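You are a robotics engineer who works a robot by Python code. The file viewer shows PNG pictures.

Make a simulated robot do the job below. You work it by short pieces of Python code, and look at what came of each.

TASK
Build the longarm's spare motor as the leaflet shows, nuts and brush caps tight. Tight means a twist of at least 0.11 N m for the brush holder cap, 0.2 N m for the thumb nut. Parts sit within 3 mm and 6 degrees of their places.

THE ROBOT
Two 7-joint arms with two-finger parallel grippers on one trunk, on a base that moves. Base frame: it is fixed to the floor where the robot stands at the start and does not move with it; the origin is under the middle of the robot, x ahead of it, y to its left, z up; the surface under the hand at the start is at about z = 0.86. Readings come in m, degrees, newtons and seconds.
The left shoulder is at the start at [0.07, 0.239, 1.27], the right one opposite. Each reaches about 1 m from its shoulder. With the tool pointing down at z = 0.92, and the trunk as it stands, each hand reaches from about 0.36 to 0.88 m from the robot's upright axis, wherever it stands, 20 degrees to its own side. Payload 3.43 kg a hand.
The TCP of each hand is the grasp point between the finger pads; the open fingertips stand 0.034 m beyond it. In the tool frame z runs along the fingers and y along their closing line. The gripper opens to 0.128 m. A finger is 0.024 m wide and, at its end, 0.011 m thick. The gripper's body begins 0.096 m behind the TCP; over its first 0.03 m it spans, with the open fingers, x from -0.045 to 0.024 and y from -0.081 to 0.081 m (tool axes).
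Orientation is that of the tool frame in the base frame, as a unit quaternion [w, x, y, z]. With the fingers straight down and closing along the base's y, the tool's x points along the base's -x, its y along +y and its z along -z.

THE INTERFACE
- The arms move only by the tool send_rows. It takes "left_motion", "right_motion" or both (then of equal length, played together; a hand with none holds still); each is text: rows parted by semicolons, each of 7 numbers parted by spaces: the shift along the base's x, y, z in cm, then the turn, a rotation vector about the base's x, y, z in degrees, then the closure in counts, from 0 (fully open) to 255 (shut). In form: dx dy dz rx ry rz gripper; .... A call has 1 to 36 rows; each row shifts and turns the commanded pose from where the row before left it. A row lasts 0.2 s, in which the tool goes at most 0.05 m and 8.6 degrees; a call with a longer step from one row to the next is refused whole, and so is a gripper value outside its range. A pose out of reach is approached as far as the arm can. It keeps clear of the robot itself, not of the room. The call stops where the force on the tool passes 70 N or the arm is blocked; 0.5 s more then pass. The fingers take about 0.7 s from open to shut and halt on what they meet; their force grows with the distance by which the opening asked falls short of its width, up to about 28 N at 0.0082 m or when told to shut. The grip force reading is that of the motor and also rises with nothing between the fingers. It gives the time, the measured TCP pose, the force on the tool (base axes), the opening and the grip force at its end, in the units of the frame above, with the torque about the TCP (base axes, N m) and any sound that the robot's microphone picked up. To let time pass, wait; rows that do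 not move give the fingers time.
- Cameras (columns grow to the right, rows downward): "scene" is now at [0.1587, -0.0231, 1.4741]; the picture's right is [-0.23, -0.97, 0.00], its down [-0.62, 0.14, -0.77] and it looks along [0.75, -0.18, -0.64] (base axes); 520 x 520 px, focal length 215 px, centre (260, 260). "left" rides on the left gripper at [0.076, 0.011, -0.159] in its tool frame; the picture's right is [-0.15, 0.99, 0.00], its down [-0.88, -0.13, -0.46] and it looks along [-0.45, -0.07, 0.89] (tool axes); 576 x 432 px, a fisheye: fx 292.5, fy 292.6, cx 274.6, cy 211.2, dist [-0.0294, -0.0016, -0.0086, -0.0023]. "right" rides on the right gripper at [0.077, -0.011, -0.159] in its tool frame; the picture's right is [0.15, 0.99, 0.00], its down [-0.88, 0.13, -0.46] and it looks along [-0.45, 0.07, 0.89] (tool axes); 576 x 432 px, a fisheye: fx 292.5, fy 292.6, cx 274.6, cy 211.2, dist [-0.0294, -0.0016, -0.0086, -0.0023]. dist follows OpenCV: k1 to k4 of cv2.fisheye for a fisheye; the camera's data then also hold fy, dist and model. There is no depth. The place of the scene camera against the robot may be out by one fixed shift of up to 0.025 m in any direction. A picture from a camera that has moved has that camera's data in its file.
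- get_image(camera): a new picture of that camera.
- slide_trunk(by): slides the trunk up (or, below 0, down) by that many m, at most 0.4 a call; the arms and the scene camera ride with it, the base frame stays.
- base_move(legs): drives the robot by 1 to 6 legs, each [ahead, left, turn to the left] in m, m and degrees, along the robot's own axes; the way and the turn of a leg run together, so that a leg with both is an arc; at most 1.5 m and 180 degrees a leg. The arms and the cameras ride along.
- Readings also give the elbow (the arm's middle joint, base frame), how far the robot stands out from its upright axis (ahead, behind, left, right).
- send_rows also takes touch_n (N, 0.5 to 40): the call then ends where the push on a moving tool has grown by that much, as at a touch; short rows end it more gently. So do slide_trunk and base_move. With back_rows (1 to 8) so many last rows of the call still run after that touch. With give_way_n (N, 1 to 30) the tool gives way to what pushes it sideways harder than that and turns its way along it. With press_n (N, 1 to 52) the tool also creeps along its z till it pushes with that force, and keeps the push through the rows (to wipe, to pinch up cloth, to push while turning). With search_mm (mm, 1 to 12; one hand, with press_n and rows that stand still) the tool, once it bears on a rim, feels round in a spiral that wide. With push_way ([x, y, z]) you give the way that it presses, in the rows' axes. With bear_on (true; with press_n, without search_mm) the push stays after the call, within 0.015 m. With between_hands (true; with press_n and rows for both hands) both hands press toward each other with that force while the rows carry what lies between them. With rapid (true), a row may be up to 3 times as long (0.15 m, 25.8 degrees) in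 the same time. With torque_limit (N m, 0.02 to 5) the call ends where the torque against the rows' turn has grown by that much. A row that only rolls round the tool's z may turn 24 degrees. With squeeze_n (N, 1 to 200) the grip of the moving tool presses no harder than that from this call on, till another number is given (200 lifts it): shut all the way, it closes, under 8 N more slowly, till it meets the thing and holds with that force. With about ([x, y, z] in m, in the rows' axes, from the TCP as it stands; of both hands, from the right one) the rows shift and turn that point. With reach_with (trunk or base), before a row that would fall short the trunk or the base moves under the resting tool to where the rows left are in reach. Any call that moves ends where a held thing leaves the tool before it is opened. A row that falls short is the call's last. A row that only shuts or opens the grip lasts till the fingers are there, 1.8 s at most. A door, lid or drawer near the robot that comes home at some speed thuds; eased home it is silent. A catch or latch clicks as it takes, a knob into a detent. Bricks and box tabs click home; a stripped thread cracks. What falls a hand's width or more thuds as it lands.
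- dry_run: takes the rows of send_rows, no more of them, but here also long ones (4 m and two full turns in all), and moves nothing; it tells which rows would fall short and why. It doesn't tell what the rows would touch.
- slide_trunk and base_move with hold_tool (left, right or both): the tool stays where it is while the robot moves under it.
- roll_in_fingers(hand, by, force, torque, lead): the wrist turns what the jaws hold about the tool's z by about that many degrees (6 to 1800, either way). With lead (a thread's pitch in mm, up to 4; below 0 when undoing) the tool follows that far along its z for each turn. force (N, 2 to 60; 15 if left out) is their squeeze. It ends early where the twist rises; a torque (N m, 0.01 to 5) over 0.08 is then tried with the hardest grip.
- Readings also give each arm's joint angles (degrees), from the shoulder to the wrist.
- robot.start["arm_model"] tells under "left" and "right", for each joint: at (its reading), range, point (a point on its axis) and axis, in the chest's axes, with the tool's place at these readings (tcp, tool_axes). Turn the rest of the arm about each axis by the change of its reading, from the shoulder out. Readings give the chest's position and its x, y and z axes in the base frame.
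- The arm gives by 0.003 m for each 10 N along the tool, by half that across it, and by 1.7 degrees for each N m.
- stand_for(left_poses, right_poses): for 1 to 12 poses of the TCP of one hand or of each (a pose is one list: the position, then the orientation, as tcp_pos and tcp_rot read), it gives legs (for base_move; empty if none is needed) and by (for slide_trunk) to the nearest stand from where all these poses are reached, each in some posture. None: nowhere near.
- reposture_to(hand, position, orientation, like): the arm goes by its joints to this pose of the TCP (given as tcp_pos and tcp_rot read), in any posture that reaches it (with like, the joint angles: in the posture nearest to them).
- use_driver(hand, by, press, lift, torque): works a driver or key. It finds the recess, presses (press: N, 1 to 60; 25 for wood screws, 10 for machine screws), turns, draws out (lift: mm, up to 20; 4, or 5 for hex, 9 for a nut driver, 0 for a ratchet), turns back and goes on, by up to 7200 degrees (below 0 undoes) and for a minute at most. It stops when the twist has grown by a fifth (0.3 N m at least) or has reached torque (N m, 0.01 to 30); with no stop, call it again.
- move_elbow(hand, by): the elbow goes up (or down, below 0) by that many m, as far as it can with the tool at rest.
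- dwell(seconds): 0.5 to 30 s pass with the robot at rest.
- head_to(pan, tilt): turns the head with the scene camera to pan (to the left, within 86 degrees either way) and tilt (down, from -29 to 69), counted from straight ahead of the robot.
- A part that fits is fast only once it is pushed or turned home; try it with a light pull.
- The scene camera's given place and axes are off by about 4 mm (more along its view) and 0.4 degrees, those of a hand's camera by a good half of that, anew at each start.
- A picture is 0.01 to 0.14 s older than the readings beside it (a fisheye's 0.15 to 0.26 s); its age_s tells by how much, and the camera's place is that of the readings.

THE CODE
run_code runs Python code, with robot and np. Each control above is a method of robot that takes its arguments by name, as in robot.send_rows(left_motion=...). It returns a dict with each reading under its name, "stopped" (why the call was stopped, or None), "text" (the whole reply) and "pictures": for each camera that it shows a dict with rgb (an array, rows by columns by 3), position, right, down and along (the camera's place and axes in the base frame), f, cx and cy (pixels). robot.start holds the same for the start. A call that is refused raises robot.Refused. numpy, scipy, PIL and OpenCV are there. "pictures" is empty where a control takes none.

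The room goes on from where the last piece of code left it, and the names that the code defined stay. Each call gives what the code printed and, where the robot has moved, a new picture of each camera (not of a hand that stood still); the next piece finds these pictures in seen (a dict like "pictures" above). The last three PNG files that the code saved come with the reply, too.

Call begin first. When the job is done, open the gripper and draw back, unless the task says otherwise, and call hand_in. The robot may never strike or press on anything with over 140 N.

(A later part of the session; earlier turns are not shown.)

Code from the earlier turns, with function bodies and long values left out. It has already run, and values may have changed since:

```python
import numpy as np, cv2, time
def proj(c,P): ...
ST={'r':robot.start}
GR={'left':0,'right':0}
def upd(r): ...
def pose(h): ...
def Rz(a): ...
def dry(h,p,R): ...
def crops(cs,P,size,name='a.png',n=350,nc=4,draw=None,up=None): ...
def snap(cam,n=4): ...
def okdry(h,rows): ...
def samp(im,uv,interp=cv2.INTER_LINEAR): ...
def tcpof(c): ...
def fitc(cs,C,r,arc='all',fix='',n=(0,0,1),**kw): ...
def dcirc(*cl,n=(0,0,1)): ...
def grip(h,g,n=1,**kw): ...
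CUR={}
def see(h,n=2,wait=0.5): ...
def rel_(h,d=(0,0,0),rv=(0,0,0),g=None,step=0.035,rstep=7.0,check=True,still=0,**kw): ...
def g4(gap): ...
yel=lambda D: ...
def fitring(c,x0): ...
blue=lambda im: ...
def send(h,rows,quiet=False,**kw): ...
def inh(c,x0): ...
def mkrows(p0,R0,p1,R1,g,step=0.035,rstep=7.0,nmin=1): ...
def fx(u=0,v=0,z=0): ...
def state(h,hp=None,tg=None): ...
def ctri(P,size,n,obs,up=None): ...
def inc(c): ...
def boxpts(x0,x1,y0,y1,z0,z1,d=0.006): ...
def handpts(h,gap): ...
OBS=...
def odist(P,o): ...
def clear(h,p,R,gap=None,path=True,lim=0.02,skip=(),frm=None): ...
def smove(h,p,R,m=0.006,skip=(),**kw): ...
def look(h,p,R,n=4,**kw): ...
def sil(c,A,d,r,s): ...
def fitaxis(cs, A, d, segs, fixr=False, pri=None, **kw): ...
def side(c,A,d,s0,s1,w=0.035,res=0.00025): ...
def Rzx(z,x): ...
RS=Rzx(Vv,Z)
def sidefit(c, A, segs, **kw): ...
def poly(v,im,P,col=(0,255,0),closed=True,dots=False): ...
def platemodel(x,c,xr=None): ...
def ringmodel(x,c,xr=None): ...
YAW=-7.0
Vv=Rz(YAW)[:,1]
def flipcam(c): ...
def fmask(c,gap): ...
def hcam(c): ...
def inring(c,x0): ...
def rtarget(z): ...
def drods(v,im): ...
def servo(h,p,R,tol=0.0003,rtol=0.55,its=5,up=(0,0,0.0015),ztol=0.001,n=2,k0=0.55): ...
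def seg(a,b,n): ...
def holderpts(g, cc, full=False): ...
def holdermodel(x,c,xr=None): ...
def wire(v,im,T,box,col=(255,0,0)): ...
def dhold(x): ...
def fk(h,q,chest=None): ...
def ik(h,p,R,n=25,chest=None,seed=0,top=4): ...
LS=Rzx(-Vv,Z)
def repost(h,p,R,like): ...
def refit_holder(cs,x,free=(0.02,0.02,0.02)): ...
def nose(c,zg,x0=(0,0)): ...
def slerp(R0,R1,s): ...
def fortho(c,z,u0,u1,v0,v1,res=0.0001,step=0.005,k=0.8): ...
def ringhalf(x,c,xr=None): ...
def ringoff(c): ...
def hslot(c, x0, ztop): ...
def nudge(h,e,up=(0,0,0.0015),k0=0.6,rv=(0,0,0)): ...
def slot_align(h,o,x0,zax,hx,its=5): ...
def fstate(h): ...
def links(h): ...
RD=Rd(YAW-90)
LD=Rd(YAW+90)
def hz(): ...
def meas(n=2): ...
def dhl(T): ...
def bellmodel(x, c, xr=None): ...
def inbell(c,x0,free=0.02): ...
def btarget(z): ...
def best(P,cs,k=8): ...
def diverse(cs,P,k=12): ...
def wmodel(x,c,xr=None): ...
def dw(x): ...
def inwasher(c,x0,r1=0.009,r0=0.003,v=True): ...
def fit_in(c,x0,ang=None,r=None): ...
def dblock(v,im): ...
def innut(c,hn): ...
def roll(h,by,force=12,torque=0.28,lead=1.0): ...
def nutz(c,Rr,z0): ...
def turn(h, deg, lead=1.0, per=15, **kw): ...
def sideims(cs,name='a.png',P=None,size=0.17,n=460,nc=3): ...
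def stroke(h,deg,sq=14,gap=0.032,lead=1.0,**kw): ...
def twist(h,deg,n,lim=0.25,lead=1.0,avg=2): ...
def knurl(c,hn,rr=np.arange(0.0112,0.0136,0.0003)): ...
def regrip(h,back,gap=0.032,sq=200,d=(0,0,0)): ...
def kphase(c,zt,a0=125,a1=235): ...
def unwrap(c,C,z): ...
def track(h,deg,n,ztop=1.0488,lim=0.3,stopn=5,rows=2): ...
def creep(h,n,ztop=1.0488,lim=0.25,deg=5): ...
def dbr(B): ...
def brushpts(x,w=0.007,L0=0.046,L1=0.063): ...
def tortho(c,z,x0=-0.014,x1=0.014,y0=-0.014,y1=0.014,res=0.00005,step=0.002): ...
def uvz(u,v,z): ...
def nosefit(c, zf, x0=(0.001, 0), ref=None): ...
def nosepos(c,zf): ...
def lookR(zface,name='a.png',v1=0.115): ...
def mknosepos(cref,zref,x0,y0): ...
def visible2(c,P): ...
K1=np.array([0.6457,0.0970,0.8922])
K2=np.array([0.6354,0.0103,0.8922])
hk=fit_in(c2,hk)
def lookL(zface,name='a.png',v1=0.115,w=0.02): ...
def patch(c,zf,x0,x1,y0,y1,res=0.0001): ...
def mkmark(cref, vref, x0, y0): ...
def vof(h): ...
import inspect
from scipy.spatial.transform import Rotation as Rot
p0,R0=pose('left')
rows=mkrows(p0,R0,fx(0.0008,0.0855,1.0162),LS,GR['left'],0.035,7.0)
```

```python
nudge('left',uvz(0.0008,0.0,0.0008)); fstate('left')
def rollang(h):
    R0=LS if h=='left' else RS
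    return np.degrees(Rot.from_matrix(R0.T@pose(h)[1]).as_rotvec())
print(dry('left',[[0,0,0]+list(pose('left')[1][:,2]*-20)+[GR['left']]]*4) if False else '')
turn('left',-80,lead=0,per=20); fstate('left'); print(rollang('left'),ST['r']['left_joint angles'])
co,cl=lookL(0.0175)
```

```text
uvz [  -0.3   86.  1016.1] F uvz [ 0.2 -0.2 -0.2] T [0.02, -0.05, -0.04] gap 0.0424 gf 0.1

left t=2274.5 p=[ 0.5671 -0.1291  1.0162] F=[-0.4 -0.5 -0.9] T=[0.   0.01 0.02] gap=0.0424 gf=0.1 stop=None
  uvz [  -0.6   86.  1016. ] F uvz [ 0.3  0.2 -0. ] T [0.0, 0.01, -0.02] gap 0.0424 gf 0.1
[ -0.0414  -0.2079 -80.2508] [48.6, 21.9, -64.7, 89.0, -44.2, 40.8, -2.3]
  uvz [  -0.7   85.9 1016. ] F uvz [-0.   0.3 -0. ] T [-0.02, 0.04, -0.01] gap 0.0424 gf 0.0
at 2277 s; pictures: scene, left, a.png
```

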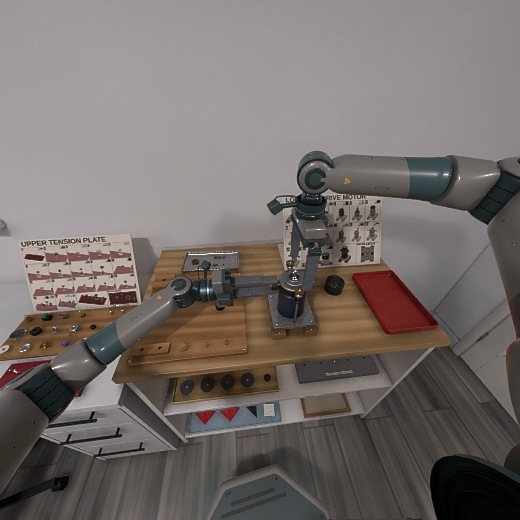

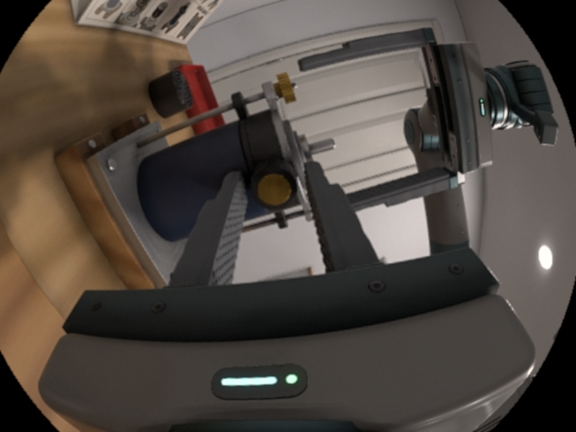

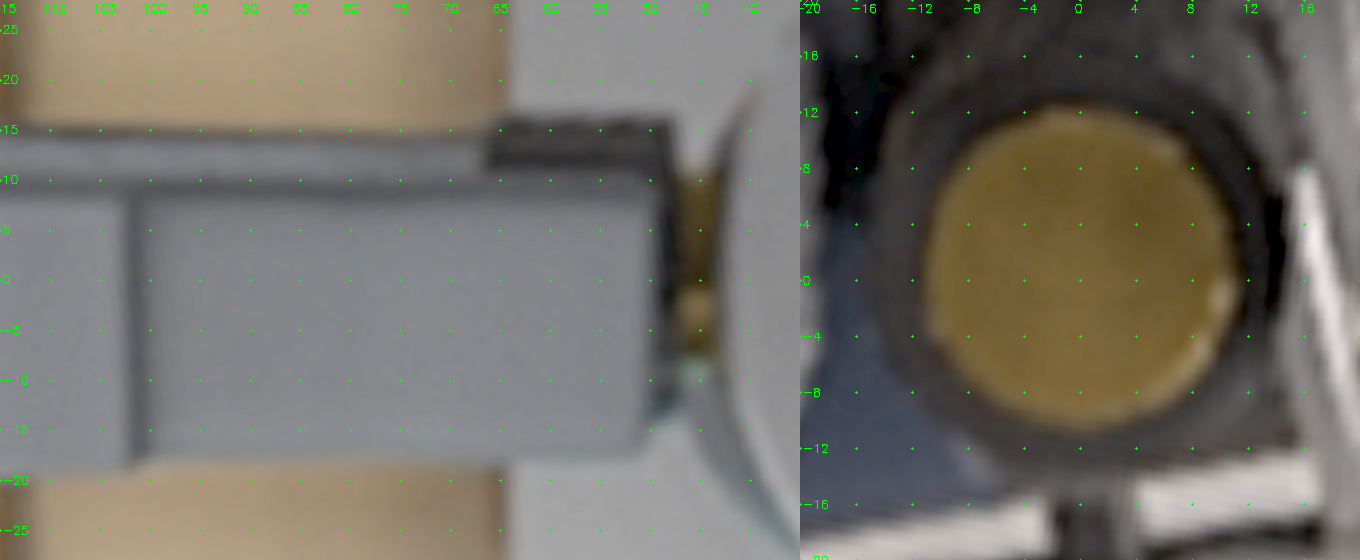

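```python
nudge('left',uvz(0.0012,-0.001,0.0)); fstate('left')
grip('left',255,2,squeeze_n=12,quiet=True); fstate('left')
for k in range(4):
    turn('left',40,lead=1.0,per=10,quiet=True,torque_limit=0.2); fstate('left')
print(rollang('left'),ST['r']['left_joint angles'])
co,cl=lookL(0.0175)
```

```text
uvz [   0.3   84.4 1016.3] F uvz [ 0.   0.1 -0.1] T [0.02, -0.03, 0.01] gap 0.0424 gf 0.1
  uvz [   2.5   84.6 1015.9] F uvz [-0.7  1.1  0.2] T [-0.02, -0.05, -0.01] gap 0.0304 gf 10.1
  uvz [   2.4   84.4 1015.8] F uvz [-0.5  1.4  0.5] T [-0.06, 0.05, 0.01] gap 0.0304 gf 10.0
  uvz [   2.1   84.3 1015.8] F uvz [-1.2  1.3  0.3] T [-0.01, 0.05, -0.02] gap 0.0304 gf 10.3
  uvz [  -0.    83.7 1015.2] F uvz [-0.9  0.8  0. ] T [-0.03, -0.02, -0.06] gap 0.0304 gf 10.1
  uvz [  -0.1   83.8 1014.7] F uvz [-1.  -0.5 -0. ] T [0.03, 0.01, -0.05] gap 0.0304 gf 10.4
[ 0.2298  0.4787 79.7866] [34.4, 11.0, -38.5, 88.5, -71.0, 59.1, -148.2]
  uvz [  -0.1   83.9 1014.7] F uvz [-1.2 -0.2  0. ] T [0.02, 0.05, -0.07] gap 0.0304 gf 9.9
at 2291 s; pictures: scene, left, a.png
```

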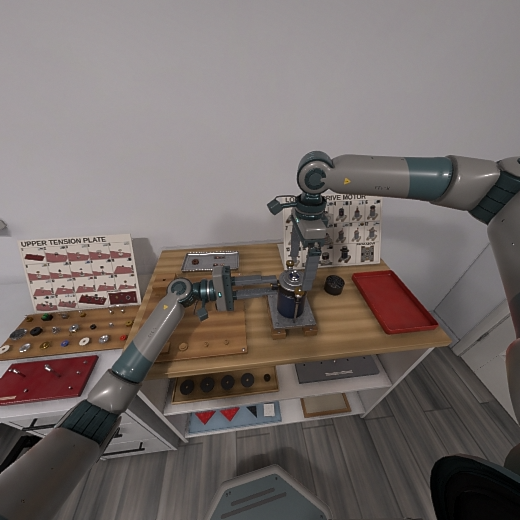

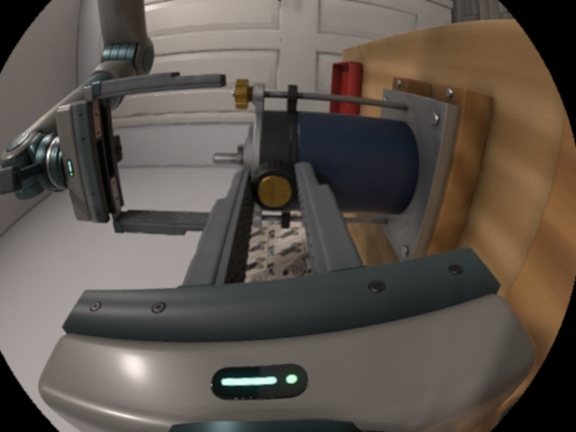

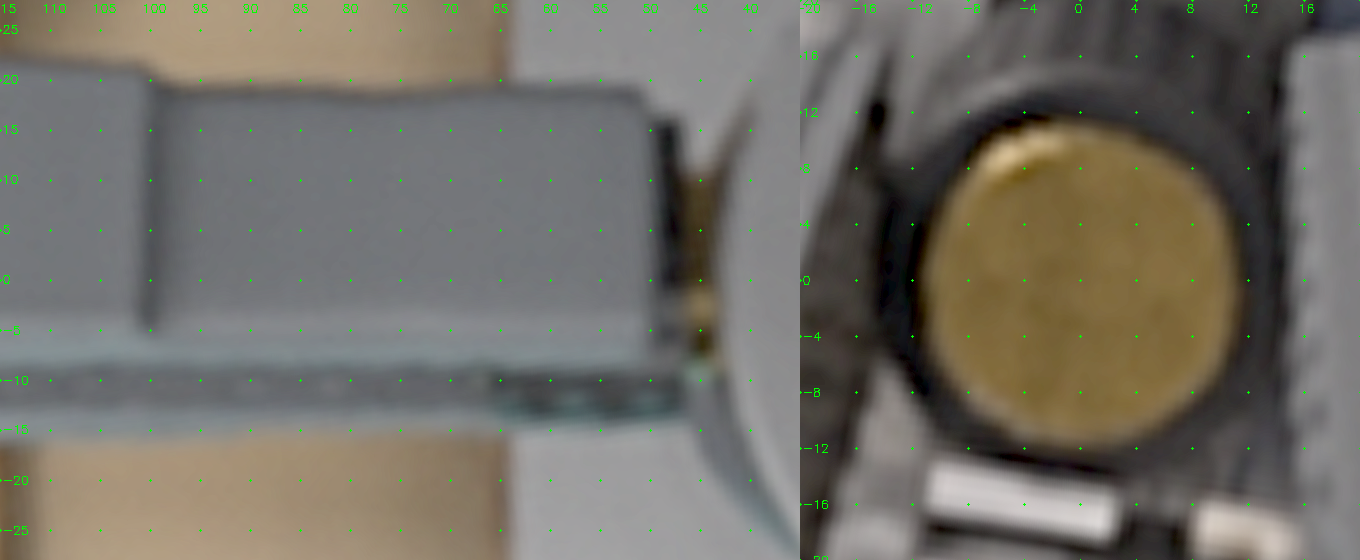

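```python
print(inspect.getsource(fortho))
from scipy.ndimage import map_coordinates
def capend(co,sgn=1,us=(0.002,0.008)):
    vs=np.arange(0.040,0.052,0.00005); out=[]
    P=np.array([[fx(u,sgn*v,1.0155+0.010) for v in vs] for u in np.linspace(us[0],us[1],7)])
    return vs,P
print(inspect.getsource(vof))
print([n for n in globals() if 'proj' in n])
```

```text
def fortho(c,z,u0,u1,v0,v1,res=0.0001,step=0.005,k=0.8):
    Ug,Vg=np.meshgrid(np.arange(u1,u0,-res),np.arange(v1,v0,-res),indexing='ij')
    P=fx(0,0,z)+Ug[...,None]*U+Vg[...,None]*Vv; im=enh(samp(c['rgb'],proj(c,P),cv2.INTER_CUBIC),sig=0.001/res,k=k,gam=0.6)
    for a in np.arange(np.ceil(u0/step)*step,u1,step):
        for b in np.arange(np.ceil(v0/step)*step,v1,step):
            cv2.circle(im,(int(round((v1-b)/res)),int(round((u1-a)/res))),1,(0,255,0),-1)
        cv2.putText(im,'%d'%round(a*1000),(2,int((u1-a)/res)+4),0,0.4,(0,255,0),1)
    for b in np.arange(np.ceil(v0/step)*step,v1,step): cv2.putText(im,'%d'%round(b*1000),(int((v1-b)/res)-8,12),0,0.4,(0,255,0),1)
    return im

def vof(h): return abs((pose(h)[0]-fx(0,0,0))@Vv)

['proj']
at 2291 s; pictures: none, as the robot has not moved
```

```python
def capend(co,sgn=1):
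    vs=np.arange(0.0425,0.052,0.00005)
    P=np.array([[fx(u,sgn*v,1.015) for v in vs] for u in np.linspace(0.002,0.008,7)])
    im=samp(co['rgb'].astype(np.float32),proj(co,P),cv2.INTER_CUBIC).mean(0)
    s=im[:,0]-im[:,2]   # gold-ness
    i=np.argmax(s); base=np.median(s[-25:]); 
    j=i
    while j<len(s)-1 and s[j]>(s[i]+base)/2: j+=1
    return round(vs[j]*1000,2), round(float(s[i]-base),1)
print(capend(co))
def cstroke(h,deg=160,sq=12,gap=0.040,lim=0.12,d=None,per=10):
    grip(h,g4(gap),3,quiet=True); turn(h,-deg,lead=0,per=20,quiet=True)
    if d is not None: nudge(h,d)
    grip(h,255,2,squeeze_n=sq,quiet=True); fstate(h)
    r=turn(h,deg,lead=1.0,per=per,quiet=True,torque_limit=lim); fstate(h)
    o='right' if h=='left' else 'left'
    c=see(o,3,0.5); print('   roll',np.round(rollang(h),1),'capend',capend(c,1 if h=='left' else -1),r['stopped']); return r
for k in range(3):
    r=cstroke('left',d=uvz(0,-0.0006,0.0004) if k==1 else None)
    if r['stopped']: break
co,cl=lookL(0.0175)
```

```text
(np.float64(46.95), 21.9)
  uvz [   0.8   84.8 1015.5] F uvz [-0.6 -0.3  0.2] T [-0.04, -0.03, -0.06] gap 0.0306 gf 10.7
  uvz [   1.3   82.9 1015. ] F uvz [-0.9  0.6  0.5] T [0.03, 0.02, -0.04] gap 0.0306 gf 10.8
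   roll [-0.4  0.2 79.5] capend (np.float64(46.7), 17.6) None
  uvz [   0.7   84.7 1016.8] F uvz [-0.2 -0.8  0.5] T [-0.06, 0.01, -0.02] gap 0.0304 gf 11.1
  uvz [   0.2   84.5 1016.2] F uvz [ 1.4 -0.5  0.7] T [-0.03, 0.01, 0.08] gap 0.0304 gf 11.0
   roll [-0.9  0.6 79.8] capend (np.float64(46.75), 13.5) None
  uvz [   1.4   84.4 1016.2] F uvz [-0.3  0.6 -0. ] T [-0.04, 0.01, -0.02] gap 0.0304 gf 10.6
left t=2321.2 p=[ 0.569  -0.1309  1.0159] F=[-0.8 -0.9 -0.5] T=[-0.05 -0.03 -0.04] gap=0.0304 gf=11.3 stop=stopped in row 16 (left hand): the torque grew by the amount asked; the commanded pose is now the measu
  uvz [   1.4   84.3 1015.8] F uvz [-1.3 -0.8 -0.1] T [-0.01, -0.04, -0.06] gap 0.0304 gf 10.8
   roll [-1.   0.6 75.5] capend (np.float64(47.3), 9.0) stopped in row 16 (left hand): the torque grew by the amount asked; the commanded pose is now the measured one
  uvz [   1.4   84.3 1015.8] F uvz [-1.4 -0.5  0.5] T [0.04, -0.05, -0.07] gap 0.0304 gf 11.0
at 2324 s; pictures: scene, left, a.png
```

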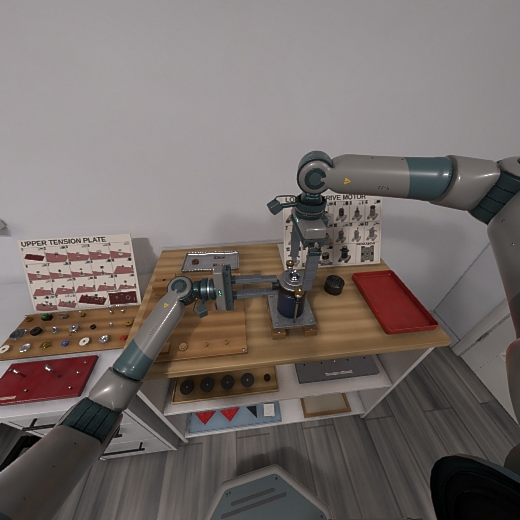

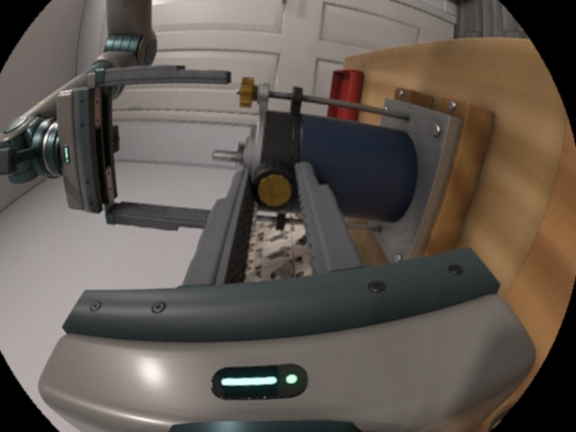

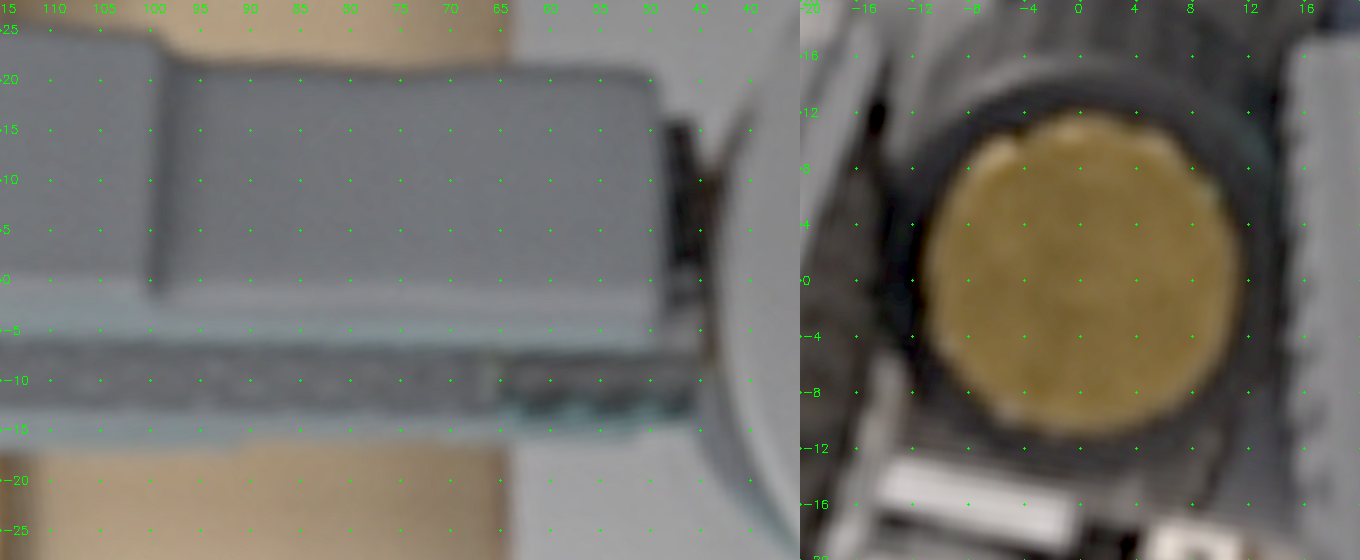

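```python
def tz(h,n=3):
    a=pose(h)[1][:,2]; return round(float(-np.mean([upd(robot.dwell(seconds=0.5))[h+'_torque'] for k in range(n)],0)@a),3)
def cstroke(h,deg=160,sq=12,gap=0.040,lim=0.16,d=None,per=10,end=None):
    end=(80 if h=='left' else 40) if end is None else end
    back=rollang(h)[2]-(end-deg)
    grip(h,g4(gap),3,quiet=True); turn(h,-back,lead=0,per=20,quiet=True)
    if d is not None: nudge(h,d)
    grip(h,255,2,squeeze_n=sq,quiet=True); fstate(h)
    r=turn(h,deg,lead=1.0,per=per,quiet=True,torque_limit=lim); fstate(h)
    print('   roll',np.round(rollang(h),1),'Tz',tz(h),r['stopped']); return r
for k in range(2):
    r=cstroke('left',d=uvz(0,-0.0012,0.0) if k==0 else None)
    if r['stopped']: break
co,cl=lookL(0.0185)
```

```text
uvz [   1.3   83.6 1015.8] F uvz [0.8 0.5 0.3] T [0.02, 0.01, 0.08] gap 0.0304 gf 10.6
left t=2331.0 p=[ 0.5688 -0.1319  1.0162] F=[0.1 0.4 1.4] T=[-0.11 -0.16 -0.04] gap=0.0304 gf=11.5 stop=stopped in row 3 (left hand): the torque grew by the amount asked; the commanded pose is now the measured 
  uvz [   1.4   83.4 1016.3] F uvz [-0.5  1.1  1.2] T [-0.11, -0.14, -0.03] gap 0.0303 gf 10.9
   roll [ -0.7  -1.  -75.3] Tz -0.174 stopped in row 3 (left hand): the torque grew by the amount asked; the commanded pose is now the measured one
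  uvz [   1.4   83.4 1016.3] F uvz [-1.   1.1  0.7] T [-0.1, -0.14, -0.03] gap 0.0303 gf 10.9
at 2335 s; pictures: scene, left, a.png
```

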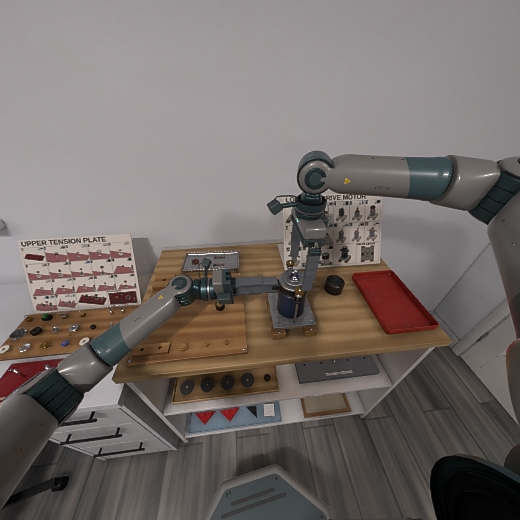

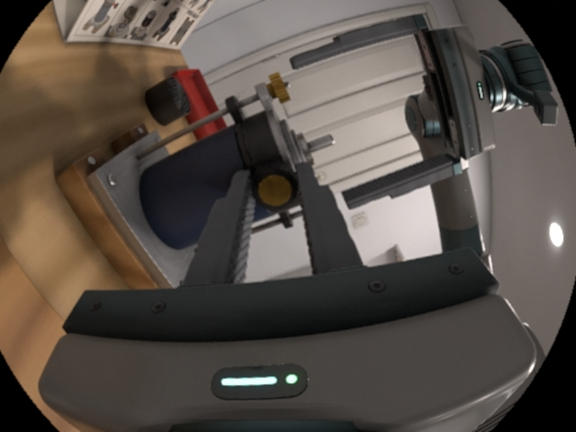

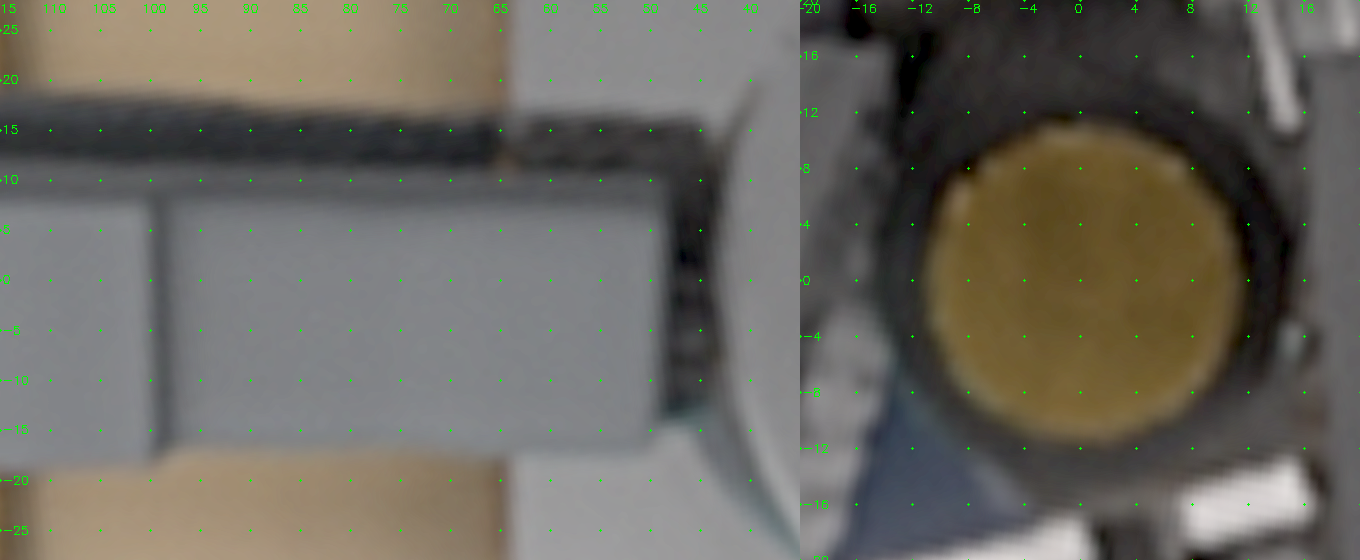

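```python
grip('left',g4(0.040),3,quiet=True); turn('left',55,lead=0,per=20,quiet=True); fstate('left')
co,cl=lookL(0.0185); print(rollang('left'))
```

```text
  uvz [   0.8   84.3 1016.8] F uvz [ 0.1 -0.1 -0.1] T [0.0, 0.0, -0.05] gap 0.0404 gf 0.0
  uvz [   0.8   84.4 1016.8] F uvz [0.1 0.  0. ] T [-0.04, 0.01, 0.01] gap 0.0404 gf 0.0
[ -1.0888  -0.5269 -20.6338]
at 2340 s; pictures: scene, left, a.png
```

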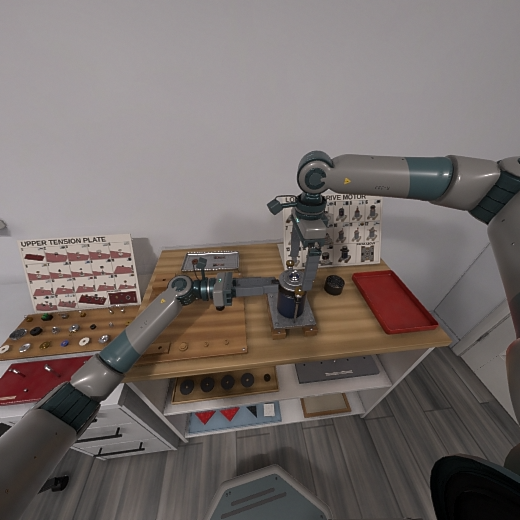

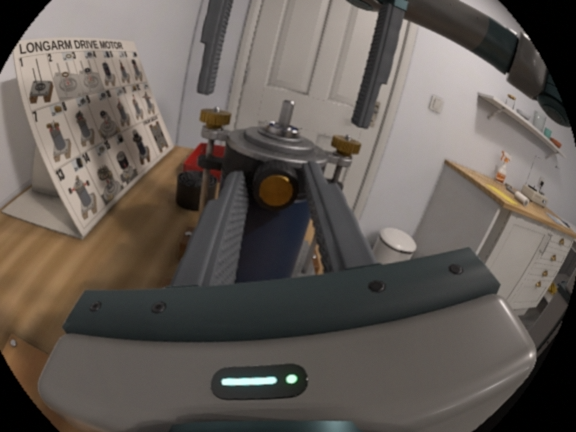

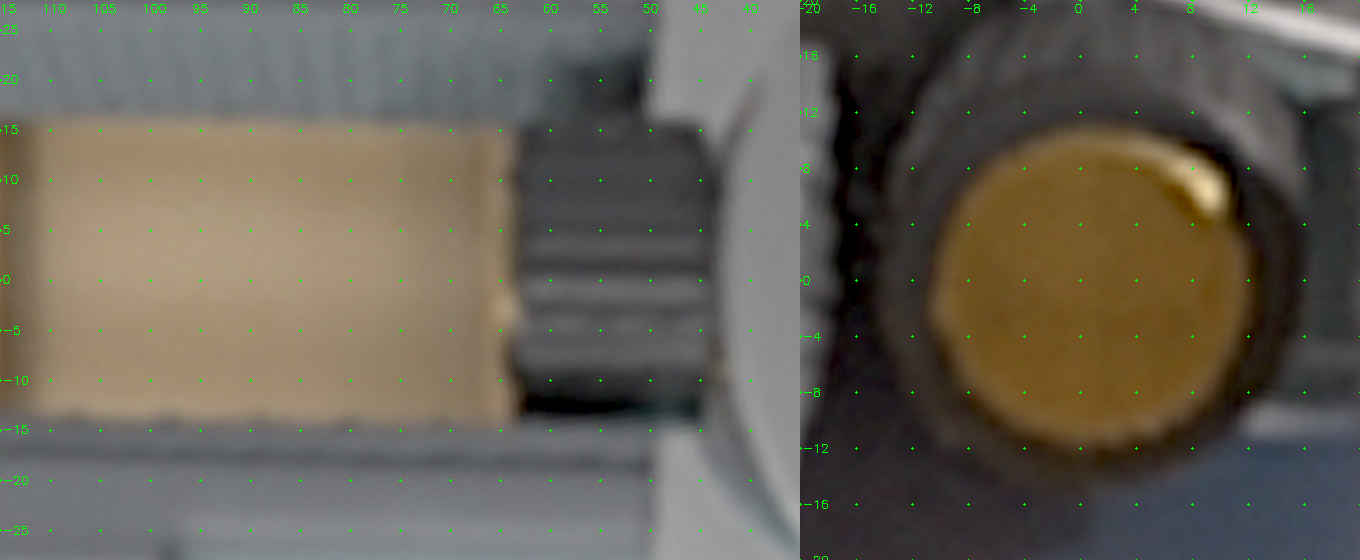

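```python
from scipy.ndimage import gaussian_filter1d
def cprof(co,h,u0=0.001,z0=1.0155,R=0.0152,a0=-40,a1=30):
    sgn=1 if h=='left' else -1
    a=np.radians(np.arange(a0,a1,1.)); vs=np.arange(0.047,0.061,0.0005)
    P=np.array([[fx(u0+R*np.sin(t),sgn*v,z0+R*np.cos(t)) for t in a] for v in vs])
    u=proj(co,P); g=np.log(co['rgb'].astype(np.float32).mean(2)+8)
    S=map_coordinates(g,[u[...,1],u[...,0]],order=3).mean(0); S=S-gaussian_filter1d(S,7,mode='nearest'); return a,S
def cphase(co,h,N=24,**kw):
    a,S=cprof(co,h,**kw); w=np.hanning(len(a)); z=(S*w*np.exp(-1j*N*a)).sum()
    return (-1 if h=='left' else 1)*np.degrees(-np.angle(z))/N, abs(z)
print([(N,np.round(cphase(co,'left',N),2)) for N in (12,16,18,20,22,24,26,28,30,32,36)])
nudge('left',uvz(0,-0.0015,-0.0008))
grip('left',255,2,squeeze_n=200,quiet=True); fstate('left')
def ctrack(h,deg,n,rows=4,lim=0.22,N=24):
    o='right' if h=='left' else 'left'; c=see(o,3); ph=cphase(c,h,N)[0]; tot=0; per=360/N
    for i in range(n):
        a=pose(h)[1][:,2]
        r=send(h,[[0,0,0]+list(a*deg/rows)+[GR[h]]]*rows,quiet=True); T0=round(float(-np.array(r[h+'_torque'])@a),2)
        T1=tz(h,3); c2=snap(o,3); c['rgb']=c2['rgb']
        p2,m=cphase(c,h,N); d=(p2-ph-deg/2+per/2)%per-per/2+deg/2; ph=p2; tot+=d
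        r=ST['r']; print(i,'cap',round(d,1),'tot',round(tot,1),'m',round(m,2),'T',T0,T1,'gap',r[h+'_finger_gap'],'F',np.round(np.array(r[h+'_mean force'])@Rz(YAW),1),'roll',np.round(rollang(h)[2],1))
        if T1>lim: break
    return tot
ctrack('left',3,8)
co,cl=lookL(0.0185)
```

```text
[(12, array([12.11,  0.81])), (16, array([10.72,  1.46])), (18, array([-9.75,  1.76])), (20, array([-8.2 ,  1.97])), (22, array([-7.  ,  2.06])), (24, array([-6.06,  2.  ])), (26, array([-5.27,  1.81])), (28, array([-4.6,  1.5])), (30, array([-4.01,  1.1 ])), (32, array([-3.5 ,  0.69])), (36, array([-3.46,  0.12]))]
  uvz [   1.4   82.2 1015.3] F uvz [-0.7  0.5  0.6] T [-0.03, 0.02, -0.07] gap 0.0299 gf 28.3
0 cap 3.6 tot 3.6 m 1.89 T 0.2 0.201 gap 0.0299 F [-1.1  1.4  0.7] roll -18.1
1 cap 3.1 tot 6.7 m 1.74 T 0.16 0.2 gap 0.0299 F [-1.5 -0.3  0.4] roll -15.0
2 cap 1.5 tot 8.2 m 1.7 T 0.48 0.505 gap 0.0297 F [-2.  -1.   3.5] roll -12.9
  uvz [   1.4   82.3 1015.5] F uvz [-1.5 -0.8  3.6] T [-0.04, 0.46, -0.01] gap 0.0297 gf 27.8
at 2353 s; pictures: scene, left, a.png
```

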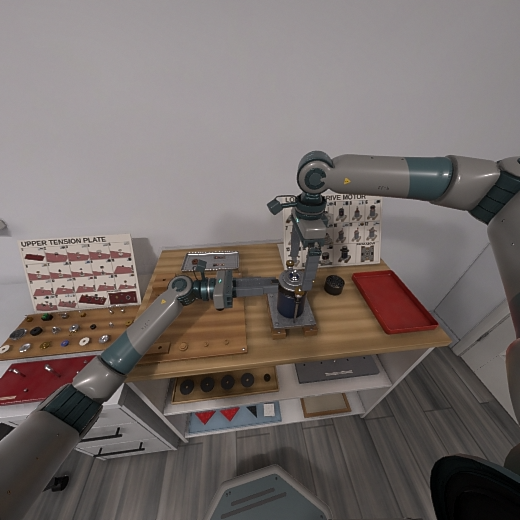

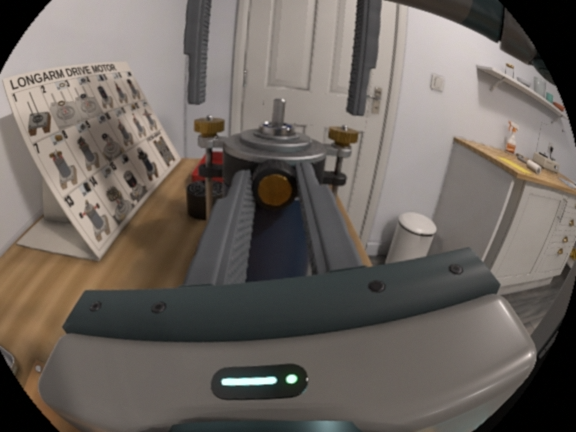

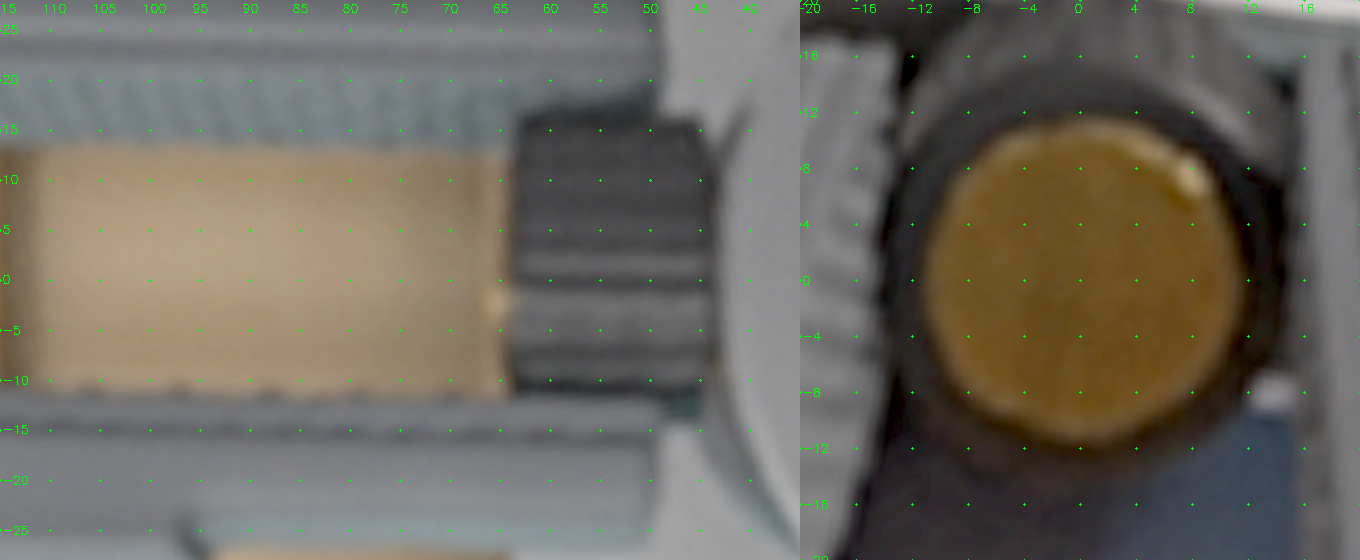

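```python
print([l for l in ST['r']['text'].split('\n') if 'heard' in l or 'sound' in l])
a=pose('left')[1][:,2]
r=send('left',[[0,0,0]+list(-a*0.5)+[255]]*2,quiet=True); print(tz('left',2))
grip('left',g4(0.042),3,quiet=True)
co,cl=lookL(0.0185); print(cphase(co,'left'))
print(ST['r']['text'])
```

```text
[]
0.334
  uvz [   2.2   83.1 1016.8] F uvz [-0.1  0.   0. ] T [-0.01, 0.03, 0.0] gap 0.0422 gf 0.1
(np.float64(-2.932241436403544), np.float64(1.7986934218541943))
time: 2356.9
left_tcp_pos: [0.5695, -0.1323, 1.0168]
left_tcp_rot: [0.581, 0.522, -0.481, 0.398]
left_force: [-1.1, -1.0, 0.4]
left_mean force: [-0.05, 0.01, 0.04]
left_torque: [-0.01, 0.03, 0.0]
left_finger_gap: 0.0422
left_grasp_force: 0.1
left_joint angles: [40.4, 15.9, -49.1, 87.6, -61.2, 52.2, -59.7]
left_elbow: [0.3591, 0.3319, 0.9624]
right_tcp_pos: [0.5581, -0.2289, 1.096]
right_tcp_rot: [-0.002, 0.751, 0.66, -0.001]
right_force: [-0.5, -0.3, -0.1]
right_mean force: [0.15, -0.06, -0.23]
right_torque: [0.02, 0.01, 0.03]
right_finger_gap: 0.128
right_grasp_force: 0.0
right_joint angles: [100.9, 45.6, -94.4, 112.2, -81.7, 90.1, -16.3]
right_elbow: [0.3879, -0.527, 1.328]
trunk travel left (down, up): [-0.75, 0.19]
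robot x, y, heading: [0.0009, 0.0018, 0.1]
stands out: [0.661, 0.299, 0.416, 0.595]
chest position: [0.0058, -0.0013, 1.2689]
chest axes: [[1.0, 0.0, -0.0042], [0.0, 1.0, 0.0009], [0.0042, -0.0009, 1.0]]
head pan, tilt: [-13.1, 39.3]
at 2357 s; pictures: scene, left, a.png
```

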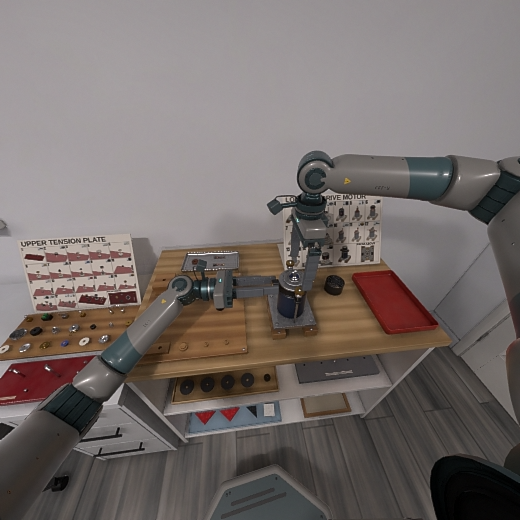

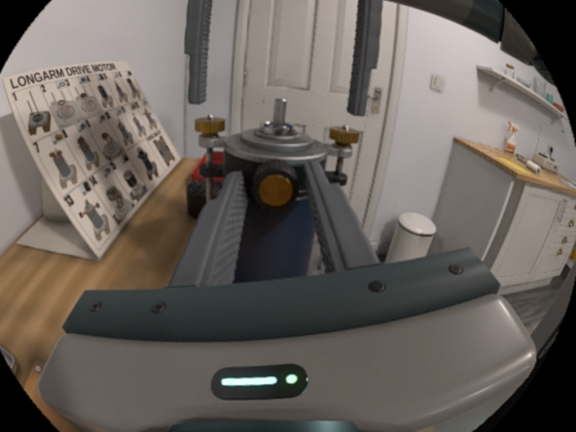

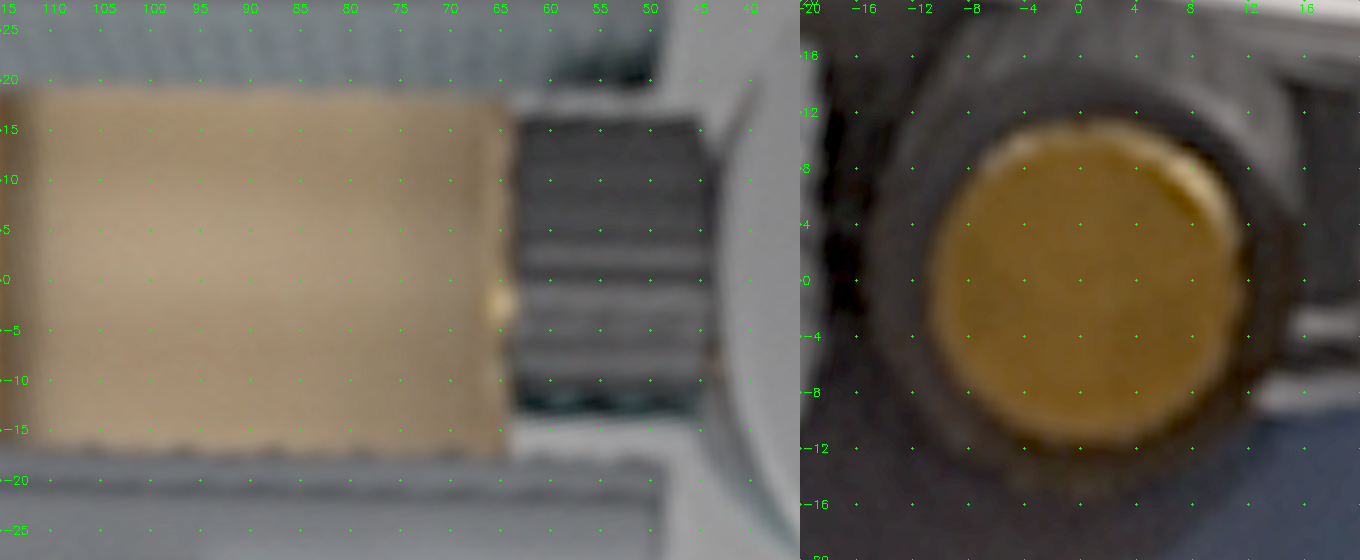

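```python
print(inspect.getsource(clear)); print(OBS)
rel_('left',uvz(0,0.05,0),g=g4(0.05))
rel_('left',uvz(0,0.03,0.12))
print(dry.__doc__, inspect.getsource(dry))
print(K1,K2,hk)
```

```text
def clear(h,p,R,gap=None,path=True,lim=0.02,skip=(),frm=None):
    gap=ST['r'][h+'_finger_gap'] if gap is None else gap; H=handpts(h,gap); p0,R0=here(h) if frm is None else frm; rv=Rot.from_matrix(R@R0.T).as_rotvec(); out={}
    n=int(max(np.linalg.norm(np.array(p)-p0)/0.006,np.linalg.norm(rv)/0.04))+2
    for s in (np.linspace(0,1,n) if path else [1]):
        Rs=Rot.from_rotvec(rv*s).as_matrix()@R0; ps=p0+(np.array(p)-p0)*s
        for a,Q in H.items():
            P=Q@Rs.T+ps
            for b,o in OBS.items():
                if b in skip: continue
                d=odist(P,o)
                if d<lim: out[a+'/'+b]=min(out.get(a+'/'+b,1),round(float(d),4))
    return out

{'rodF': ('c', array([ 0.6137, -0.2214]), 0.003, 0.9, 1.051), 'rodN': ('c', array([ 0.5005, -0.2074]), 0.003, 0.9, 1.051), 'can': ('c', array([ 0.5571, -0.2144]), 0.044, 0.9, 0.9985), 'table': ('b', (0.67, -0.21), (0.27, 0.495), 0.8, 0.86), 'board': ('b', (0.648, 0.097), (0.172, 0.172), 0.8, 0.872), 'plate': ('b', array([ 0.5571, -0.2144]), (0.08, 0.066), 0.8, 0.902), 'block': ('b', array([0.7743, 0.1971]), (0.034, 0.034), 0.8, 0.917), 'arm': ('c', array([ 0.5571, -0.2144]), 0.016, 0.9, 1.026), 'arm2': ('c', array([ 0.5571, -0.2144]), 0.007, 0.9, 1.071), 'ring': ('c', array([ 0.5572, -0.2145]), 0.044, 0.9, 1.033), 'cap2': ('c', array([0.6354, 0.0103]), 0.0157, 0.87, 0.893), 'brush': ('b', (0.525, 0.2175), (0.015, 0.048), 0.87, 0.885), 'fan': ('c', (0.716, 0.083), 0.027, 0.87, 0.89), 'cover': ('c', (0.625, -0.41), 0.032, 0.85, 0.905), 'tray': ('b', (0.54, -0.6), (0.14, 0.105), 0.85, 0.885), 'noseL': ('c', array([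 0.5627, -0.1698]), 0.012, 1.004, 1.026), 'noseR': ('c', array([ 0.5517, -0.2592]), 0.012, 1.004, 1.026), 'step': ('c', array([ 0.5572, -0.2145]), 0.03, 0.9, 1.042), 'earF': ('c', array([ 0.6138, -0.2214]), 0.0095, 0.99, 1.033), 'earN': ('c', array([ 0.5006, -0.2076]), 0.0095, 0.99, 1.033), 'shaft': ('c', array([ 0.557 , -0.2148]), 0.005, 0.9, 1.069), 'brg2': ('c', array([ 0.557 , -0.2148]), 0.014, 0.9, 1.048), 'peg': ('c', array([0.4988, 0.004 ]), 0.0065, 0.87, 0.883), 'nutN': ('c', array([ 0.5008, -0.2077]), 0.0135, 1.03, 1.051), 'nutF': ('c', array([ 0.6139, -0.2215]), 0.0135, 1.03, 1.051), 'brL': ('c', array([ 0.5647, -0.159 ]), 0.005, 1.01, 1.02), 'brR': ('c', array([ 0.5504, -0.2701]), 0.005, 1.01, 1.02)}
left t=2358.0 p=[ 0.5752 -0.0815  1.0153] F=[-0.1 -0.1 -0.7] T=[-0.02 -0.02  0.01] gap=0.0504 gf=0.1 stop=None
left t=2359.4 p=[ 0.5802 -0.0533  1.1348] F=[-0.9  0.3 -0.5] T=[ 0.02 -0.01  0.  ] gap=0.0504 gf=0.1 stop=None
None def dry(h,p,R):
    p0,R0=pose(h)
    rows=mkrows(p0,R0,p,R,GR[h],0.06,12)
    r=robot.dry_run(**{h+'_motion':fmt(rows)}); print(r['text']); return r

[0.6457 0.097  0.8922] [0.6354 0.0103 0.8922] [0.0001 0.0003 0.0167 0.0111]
at 2359 s; pictures: scene, left
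```

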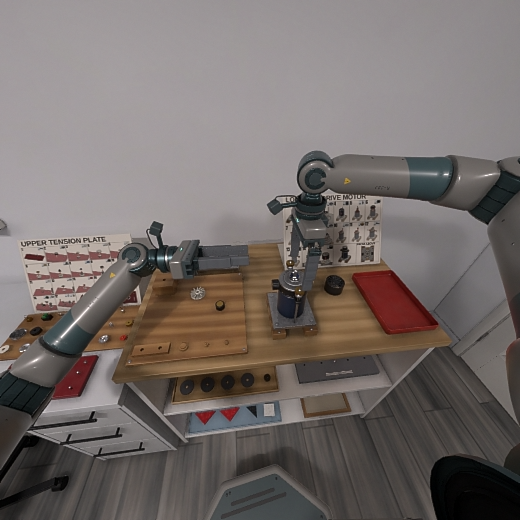

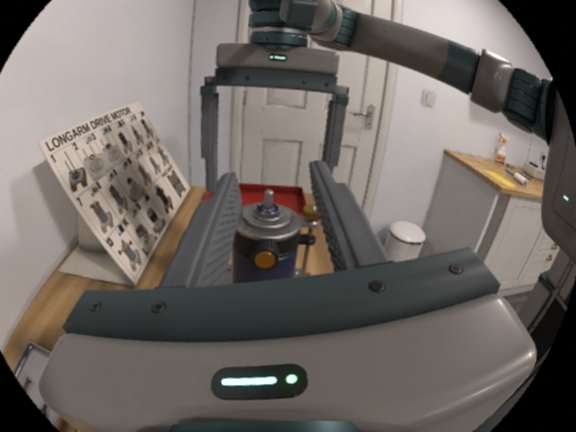

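```python
OBS.pop('brL'); OBS.pop('brush',None); OBS['capL']=('c',fx(0.001,0.054,0)[:2],0.019,1.0,1.031)
CUR.pop('left',None)
smove('left',np.array([0.66,0.10,1.08]),LD,g=0)
c=see('left',4); FV=[c]
print(np.round(tcpof(c)[0],4),pose('left')[0],c['nloc'])
smove('left',np.array([0.70,0.11,1.00]),LD)
c=see('left',4); FV.append(c)
print(np.round(tcpof(c)[0],4),pose('left')[0],c['nloc'])
```

```text
left t=2362.9 p=[0.6579 0.1006 1.0817] F=[ 1.  -0.2 -0.8] T=[0.03 0.   0.01] gap=0.1278 gf=0.0 stop=None
[0.6581 0.1002 1.0814] [0.6584 0.1007 1.0819] 140
left t=2364.6 p=[0.7004 0.1107 0.9999] F=[ 0.6  0.  -0.5] T=[0.   0.   0.02] gap=0.1278 gf=0.1 stop=None
[0.7002 0.1107 1.    ] [0.7004 0.111  0.9996] 114
at 2365 s; pictures: scene, left
```

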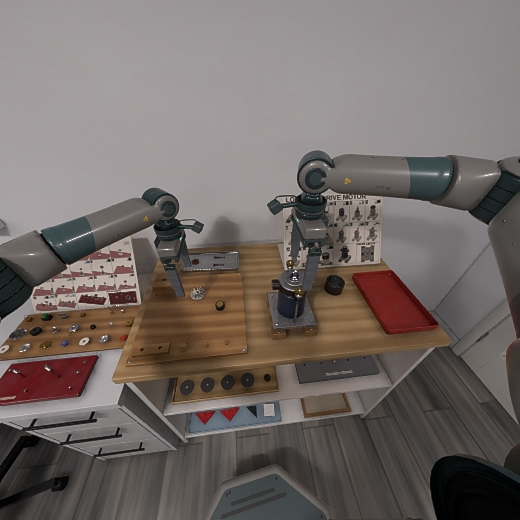

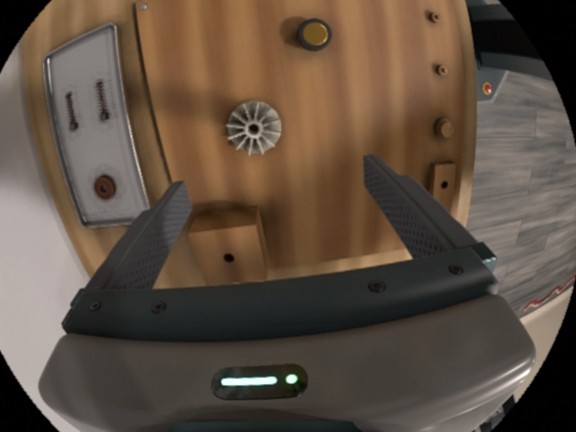

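```python
for p in [(0.716,0.15,0.985),(0.76,0.07,0.985),(0.68,0.05,0.975)]:
    smove('left',np.array(p),LD,quiet=True); c=see('left',4); FV.append(c); print(c['idx'],c['nloc'],np.round(tcpof(c)[0],4))
crops(FV,np.array([0.716,0.083,0.88]),0.075,n=420,nc=3)
smove('left',np.array([0.66,0.12,1.10]),LD,quiet=True)
smove('left',np.array([0.52,0.52,1.16]),LD)
```

```text
778 91 [0.7155 0.1494 0.9844]
779 68 [0.7601 0.0706 0.986 ]
780 89 [0.6803 0.0487 0.9744]
left t=2376.1 p=[0.522  0.5199 1.1606] F=[0.6 0.7 0.1] T=[ 0.02  0.02 -0.01] gap=0.1278 gf=0.0 stop=None
at 2376 s; pictures: scene, left, a.png
```

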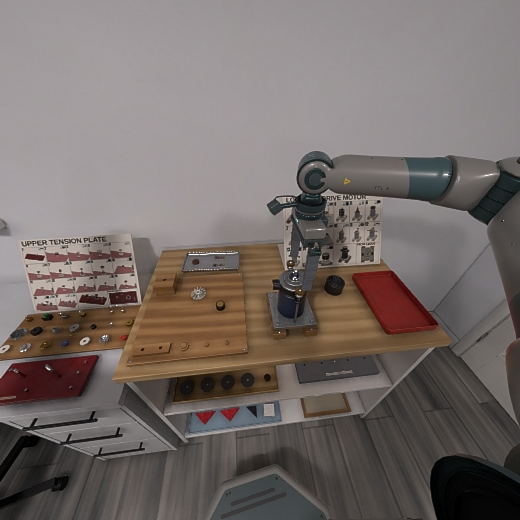

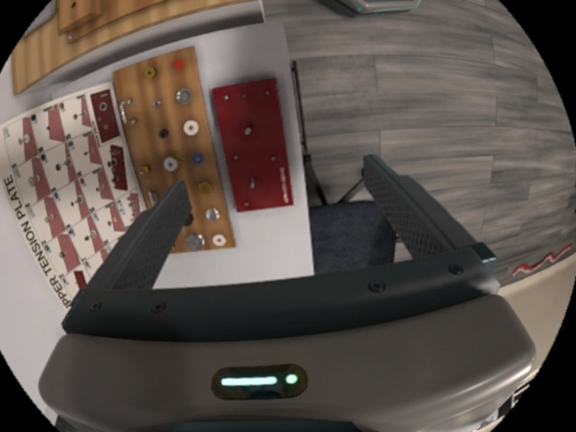

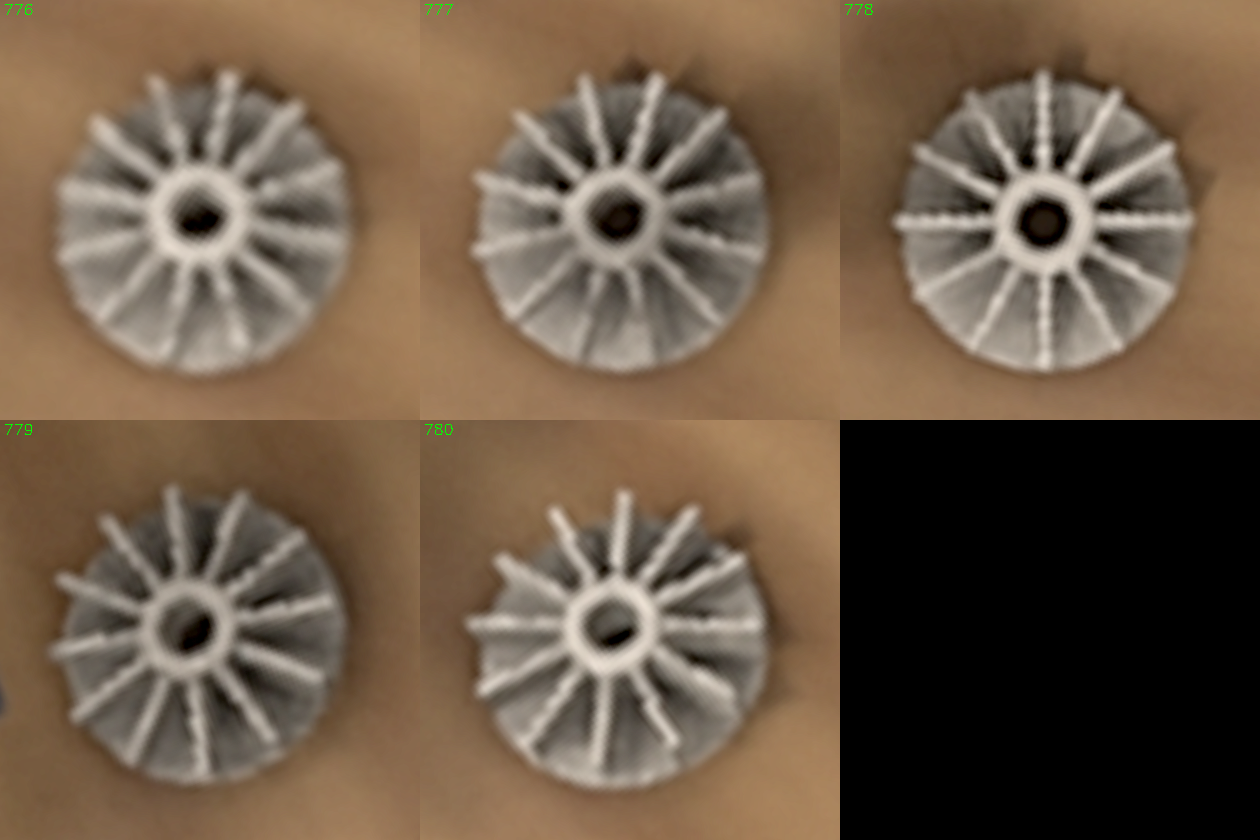

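```python
CUR.pop('right',None)
smove('right',fx(0,-0.012,1.125),RD,quiet=True)
smove('right',np.r_[K2[:2],1.125],RD,g=g4(0.044),quiet=True)
smove('right',np.r_[K2[:2],0.96],RD,quiet=True)
c1=see('right',4); print(np.round(tcpof(c1)[0],4),c1['nloc'])
smove('right',np.r_[K2[:2],0.935],RD,quiet=True,skip=('cap2',))
c2=servo('right',np.r_[K2[:2],0.935],RD)
x=fitc([c1,c2],K2,0.0111,fix='z'); print(x)
crops([c1,c2],K2,0.05,n=500,nc=2,draw=dcirc(np.r_[K2,0.0111],np.r_[K2,0.0155]))
```

```text
[0.6355 0.0101 0.9603] 118
  servo 782 82 [-1.36 -0.09  0.89] [ 0.38  0.17 -0.4 ]
  servo 783 83 [-0.13  0.36  0.43] [ 0.06  0.19 -0.02]
  servo 784 87 [-0.08  0.01 -0.11] [ 0.08  0.19 -0.01]
fit [635.27  10.13 892.2   11.51] n 144 / 144 med 0.17
[0.6353 0.0101 0.8922 0.0115]
at 2388 s; pictures: scene, right, a.png
```

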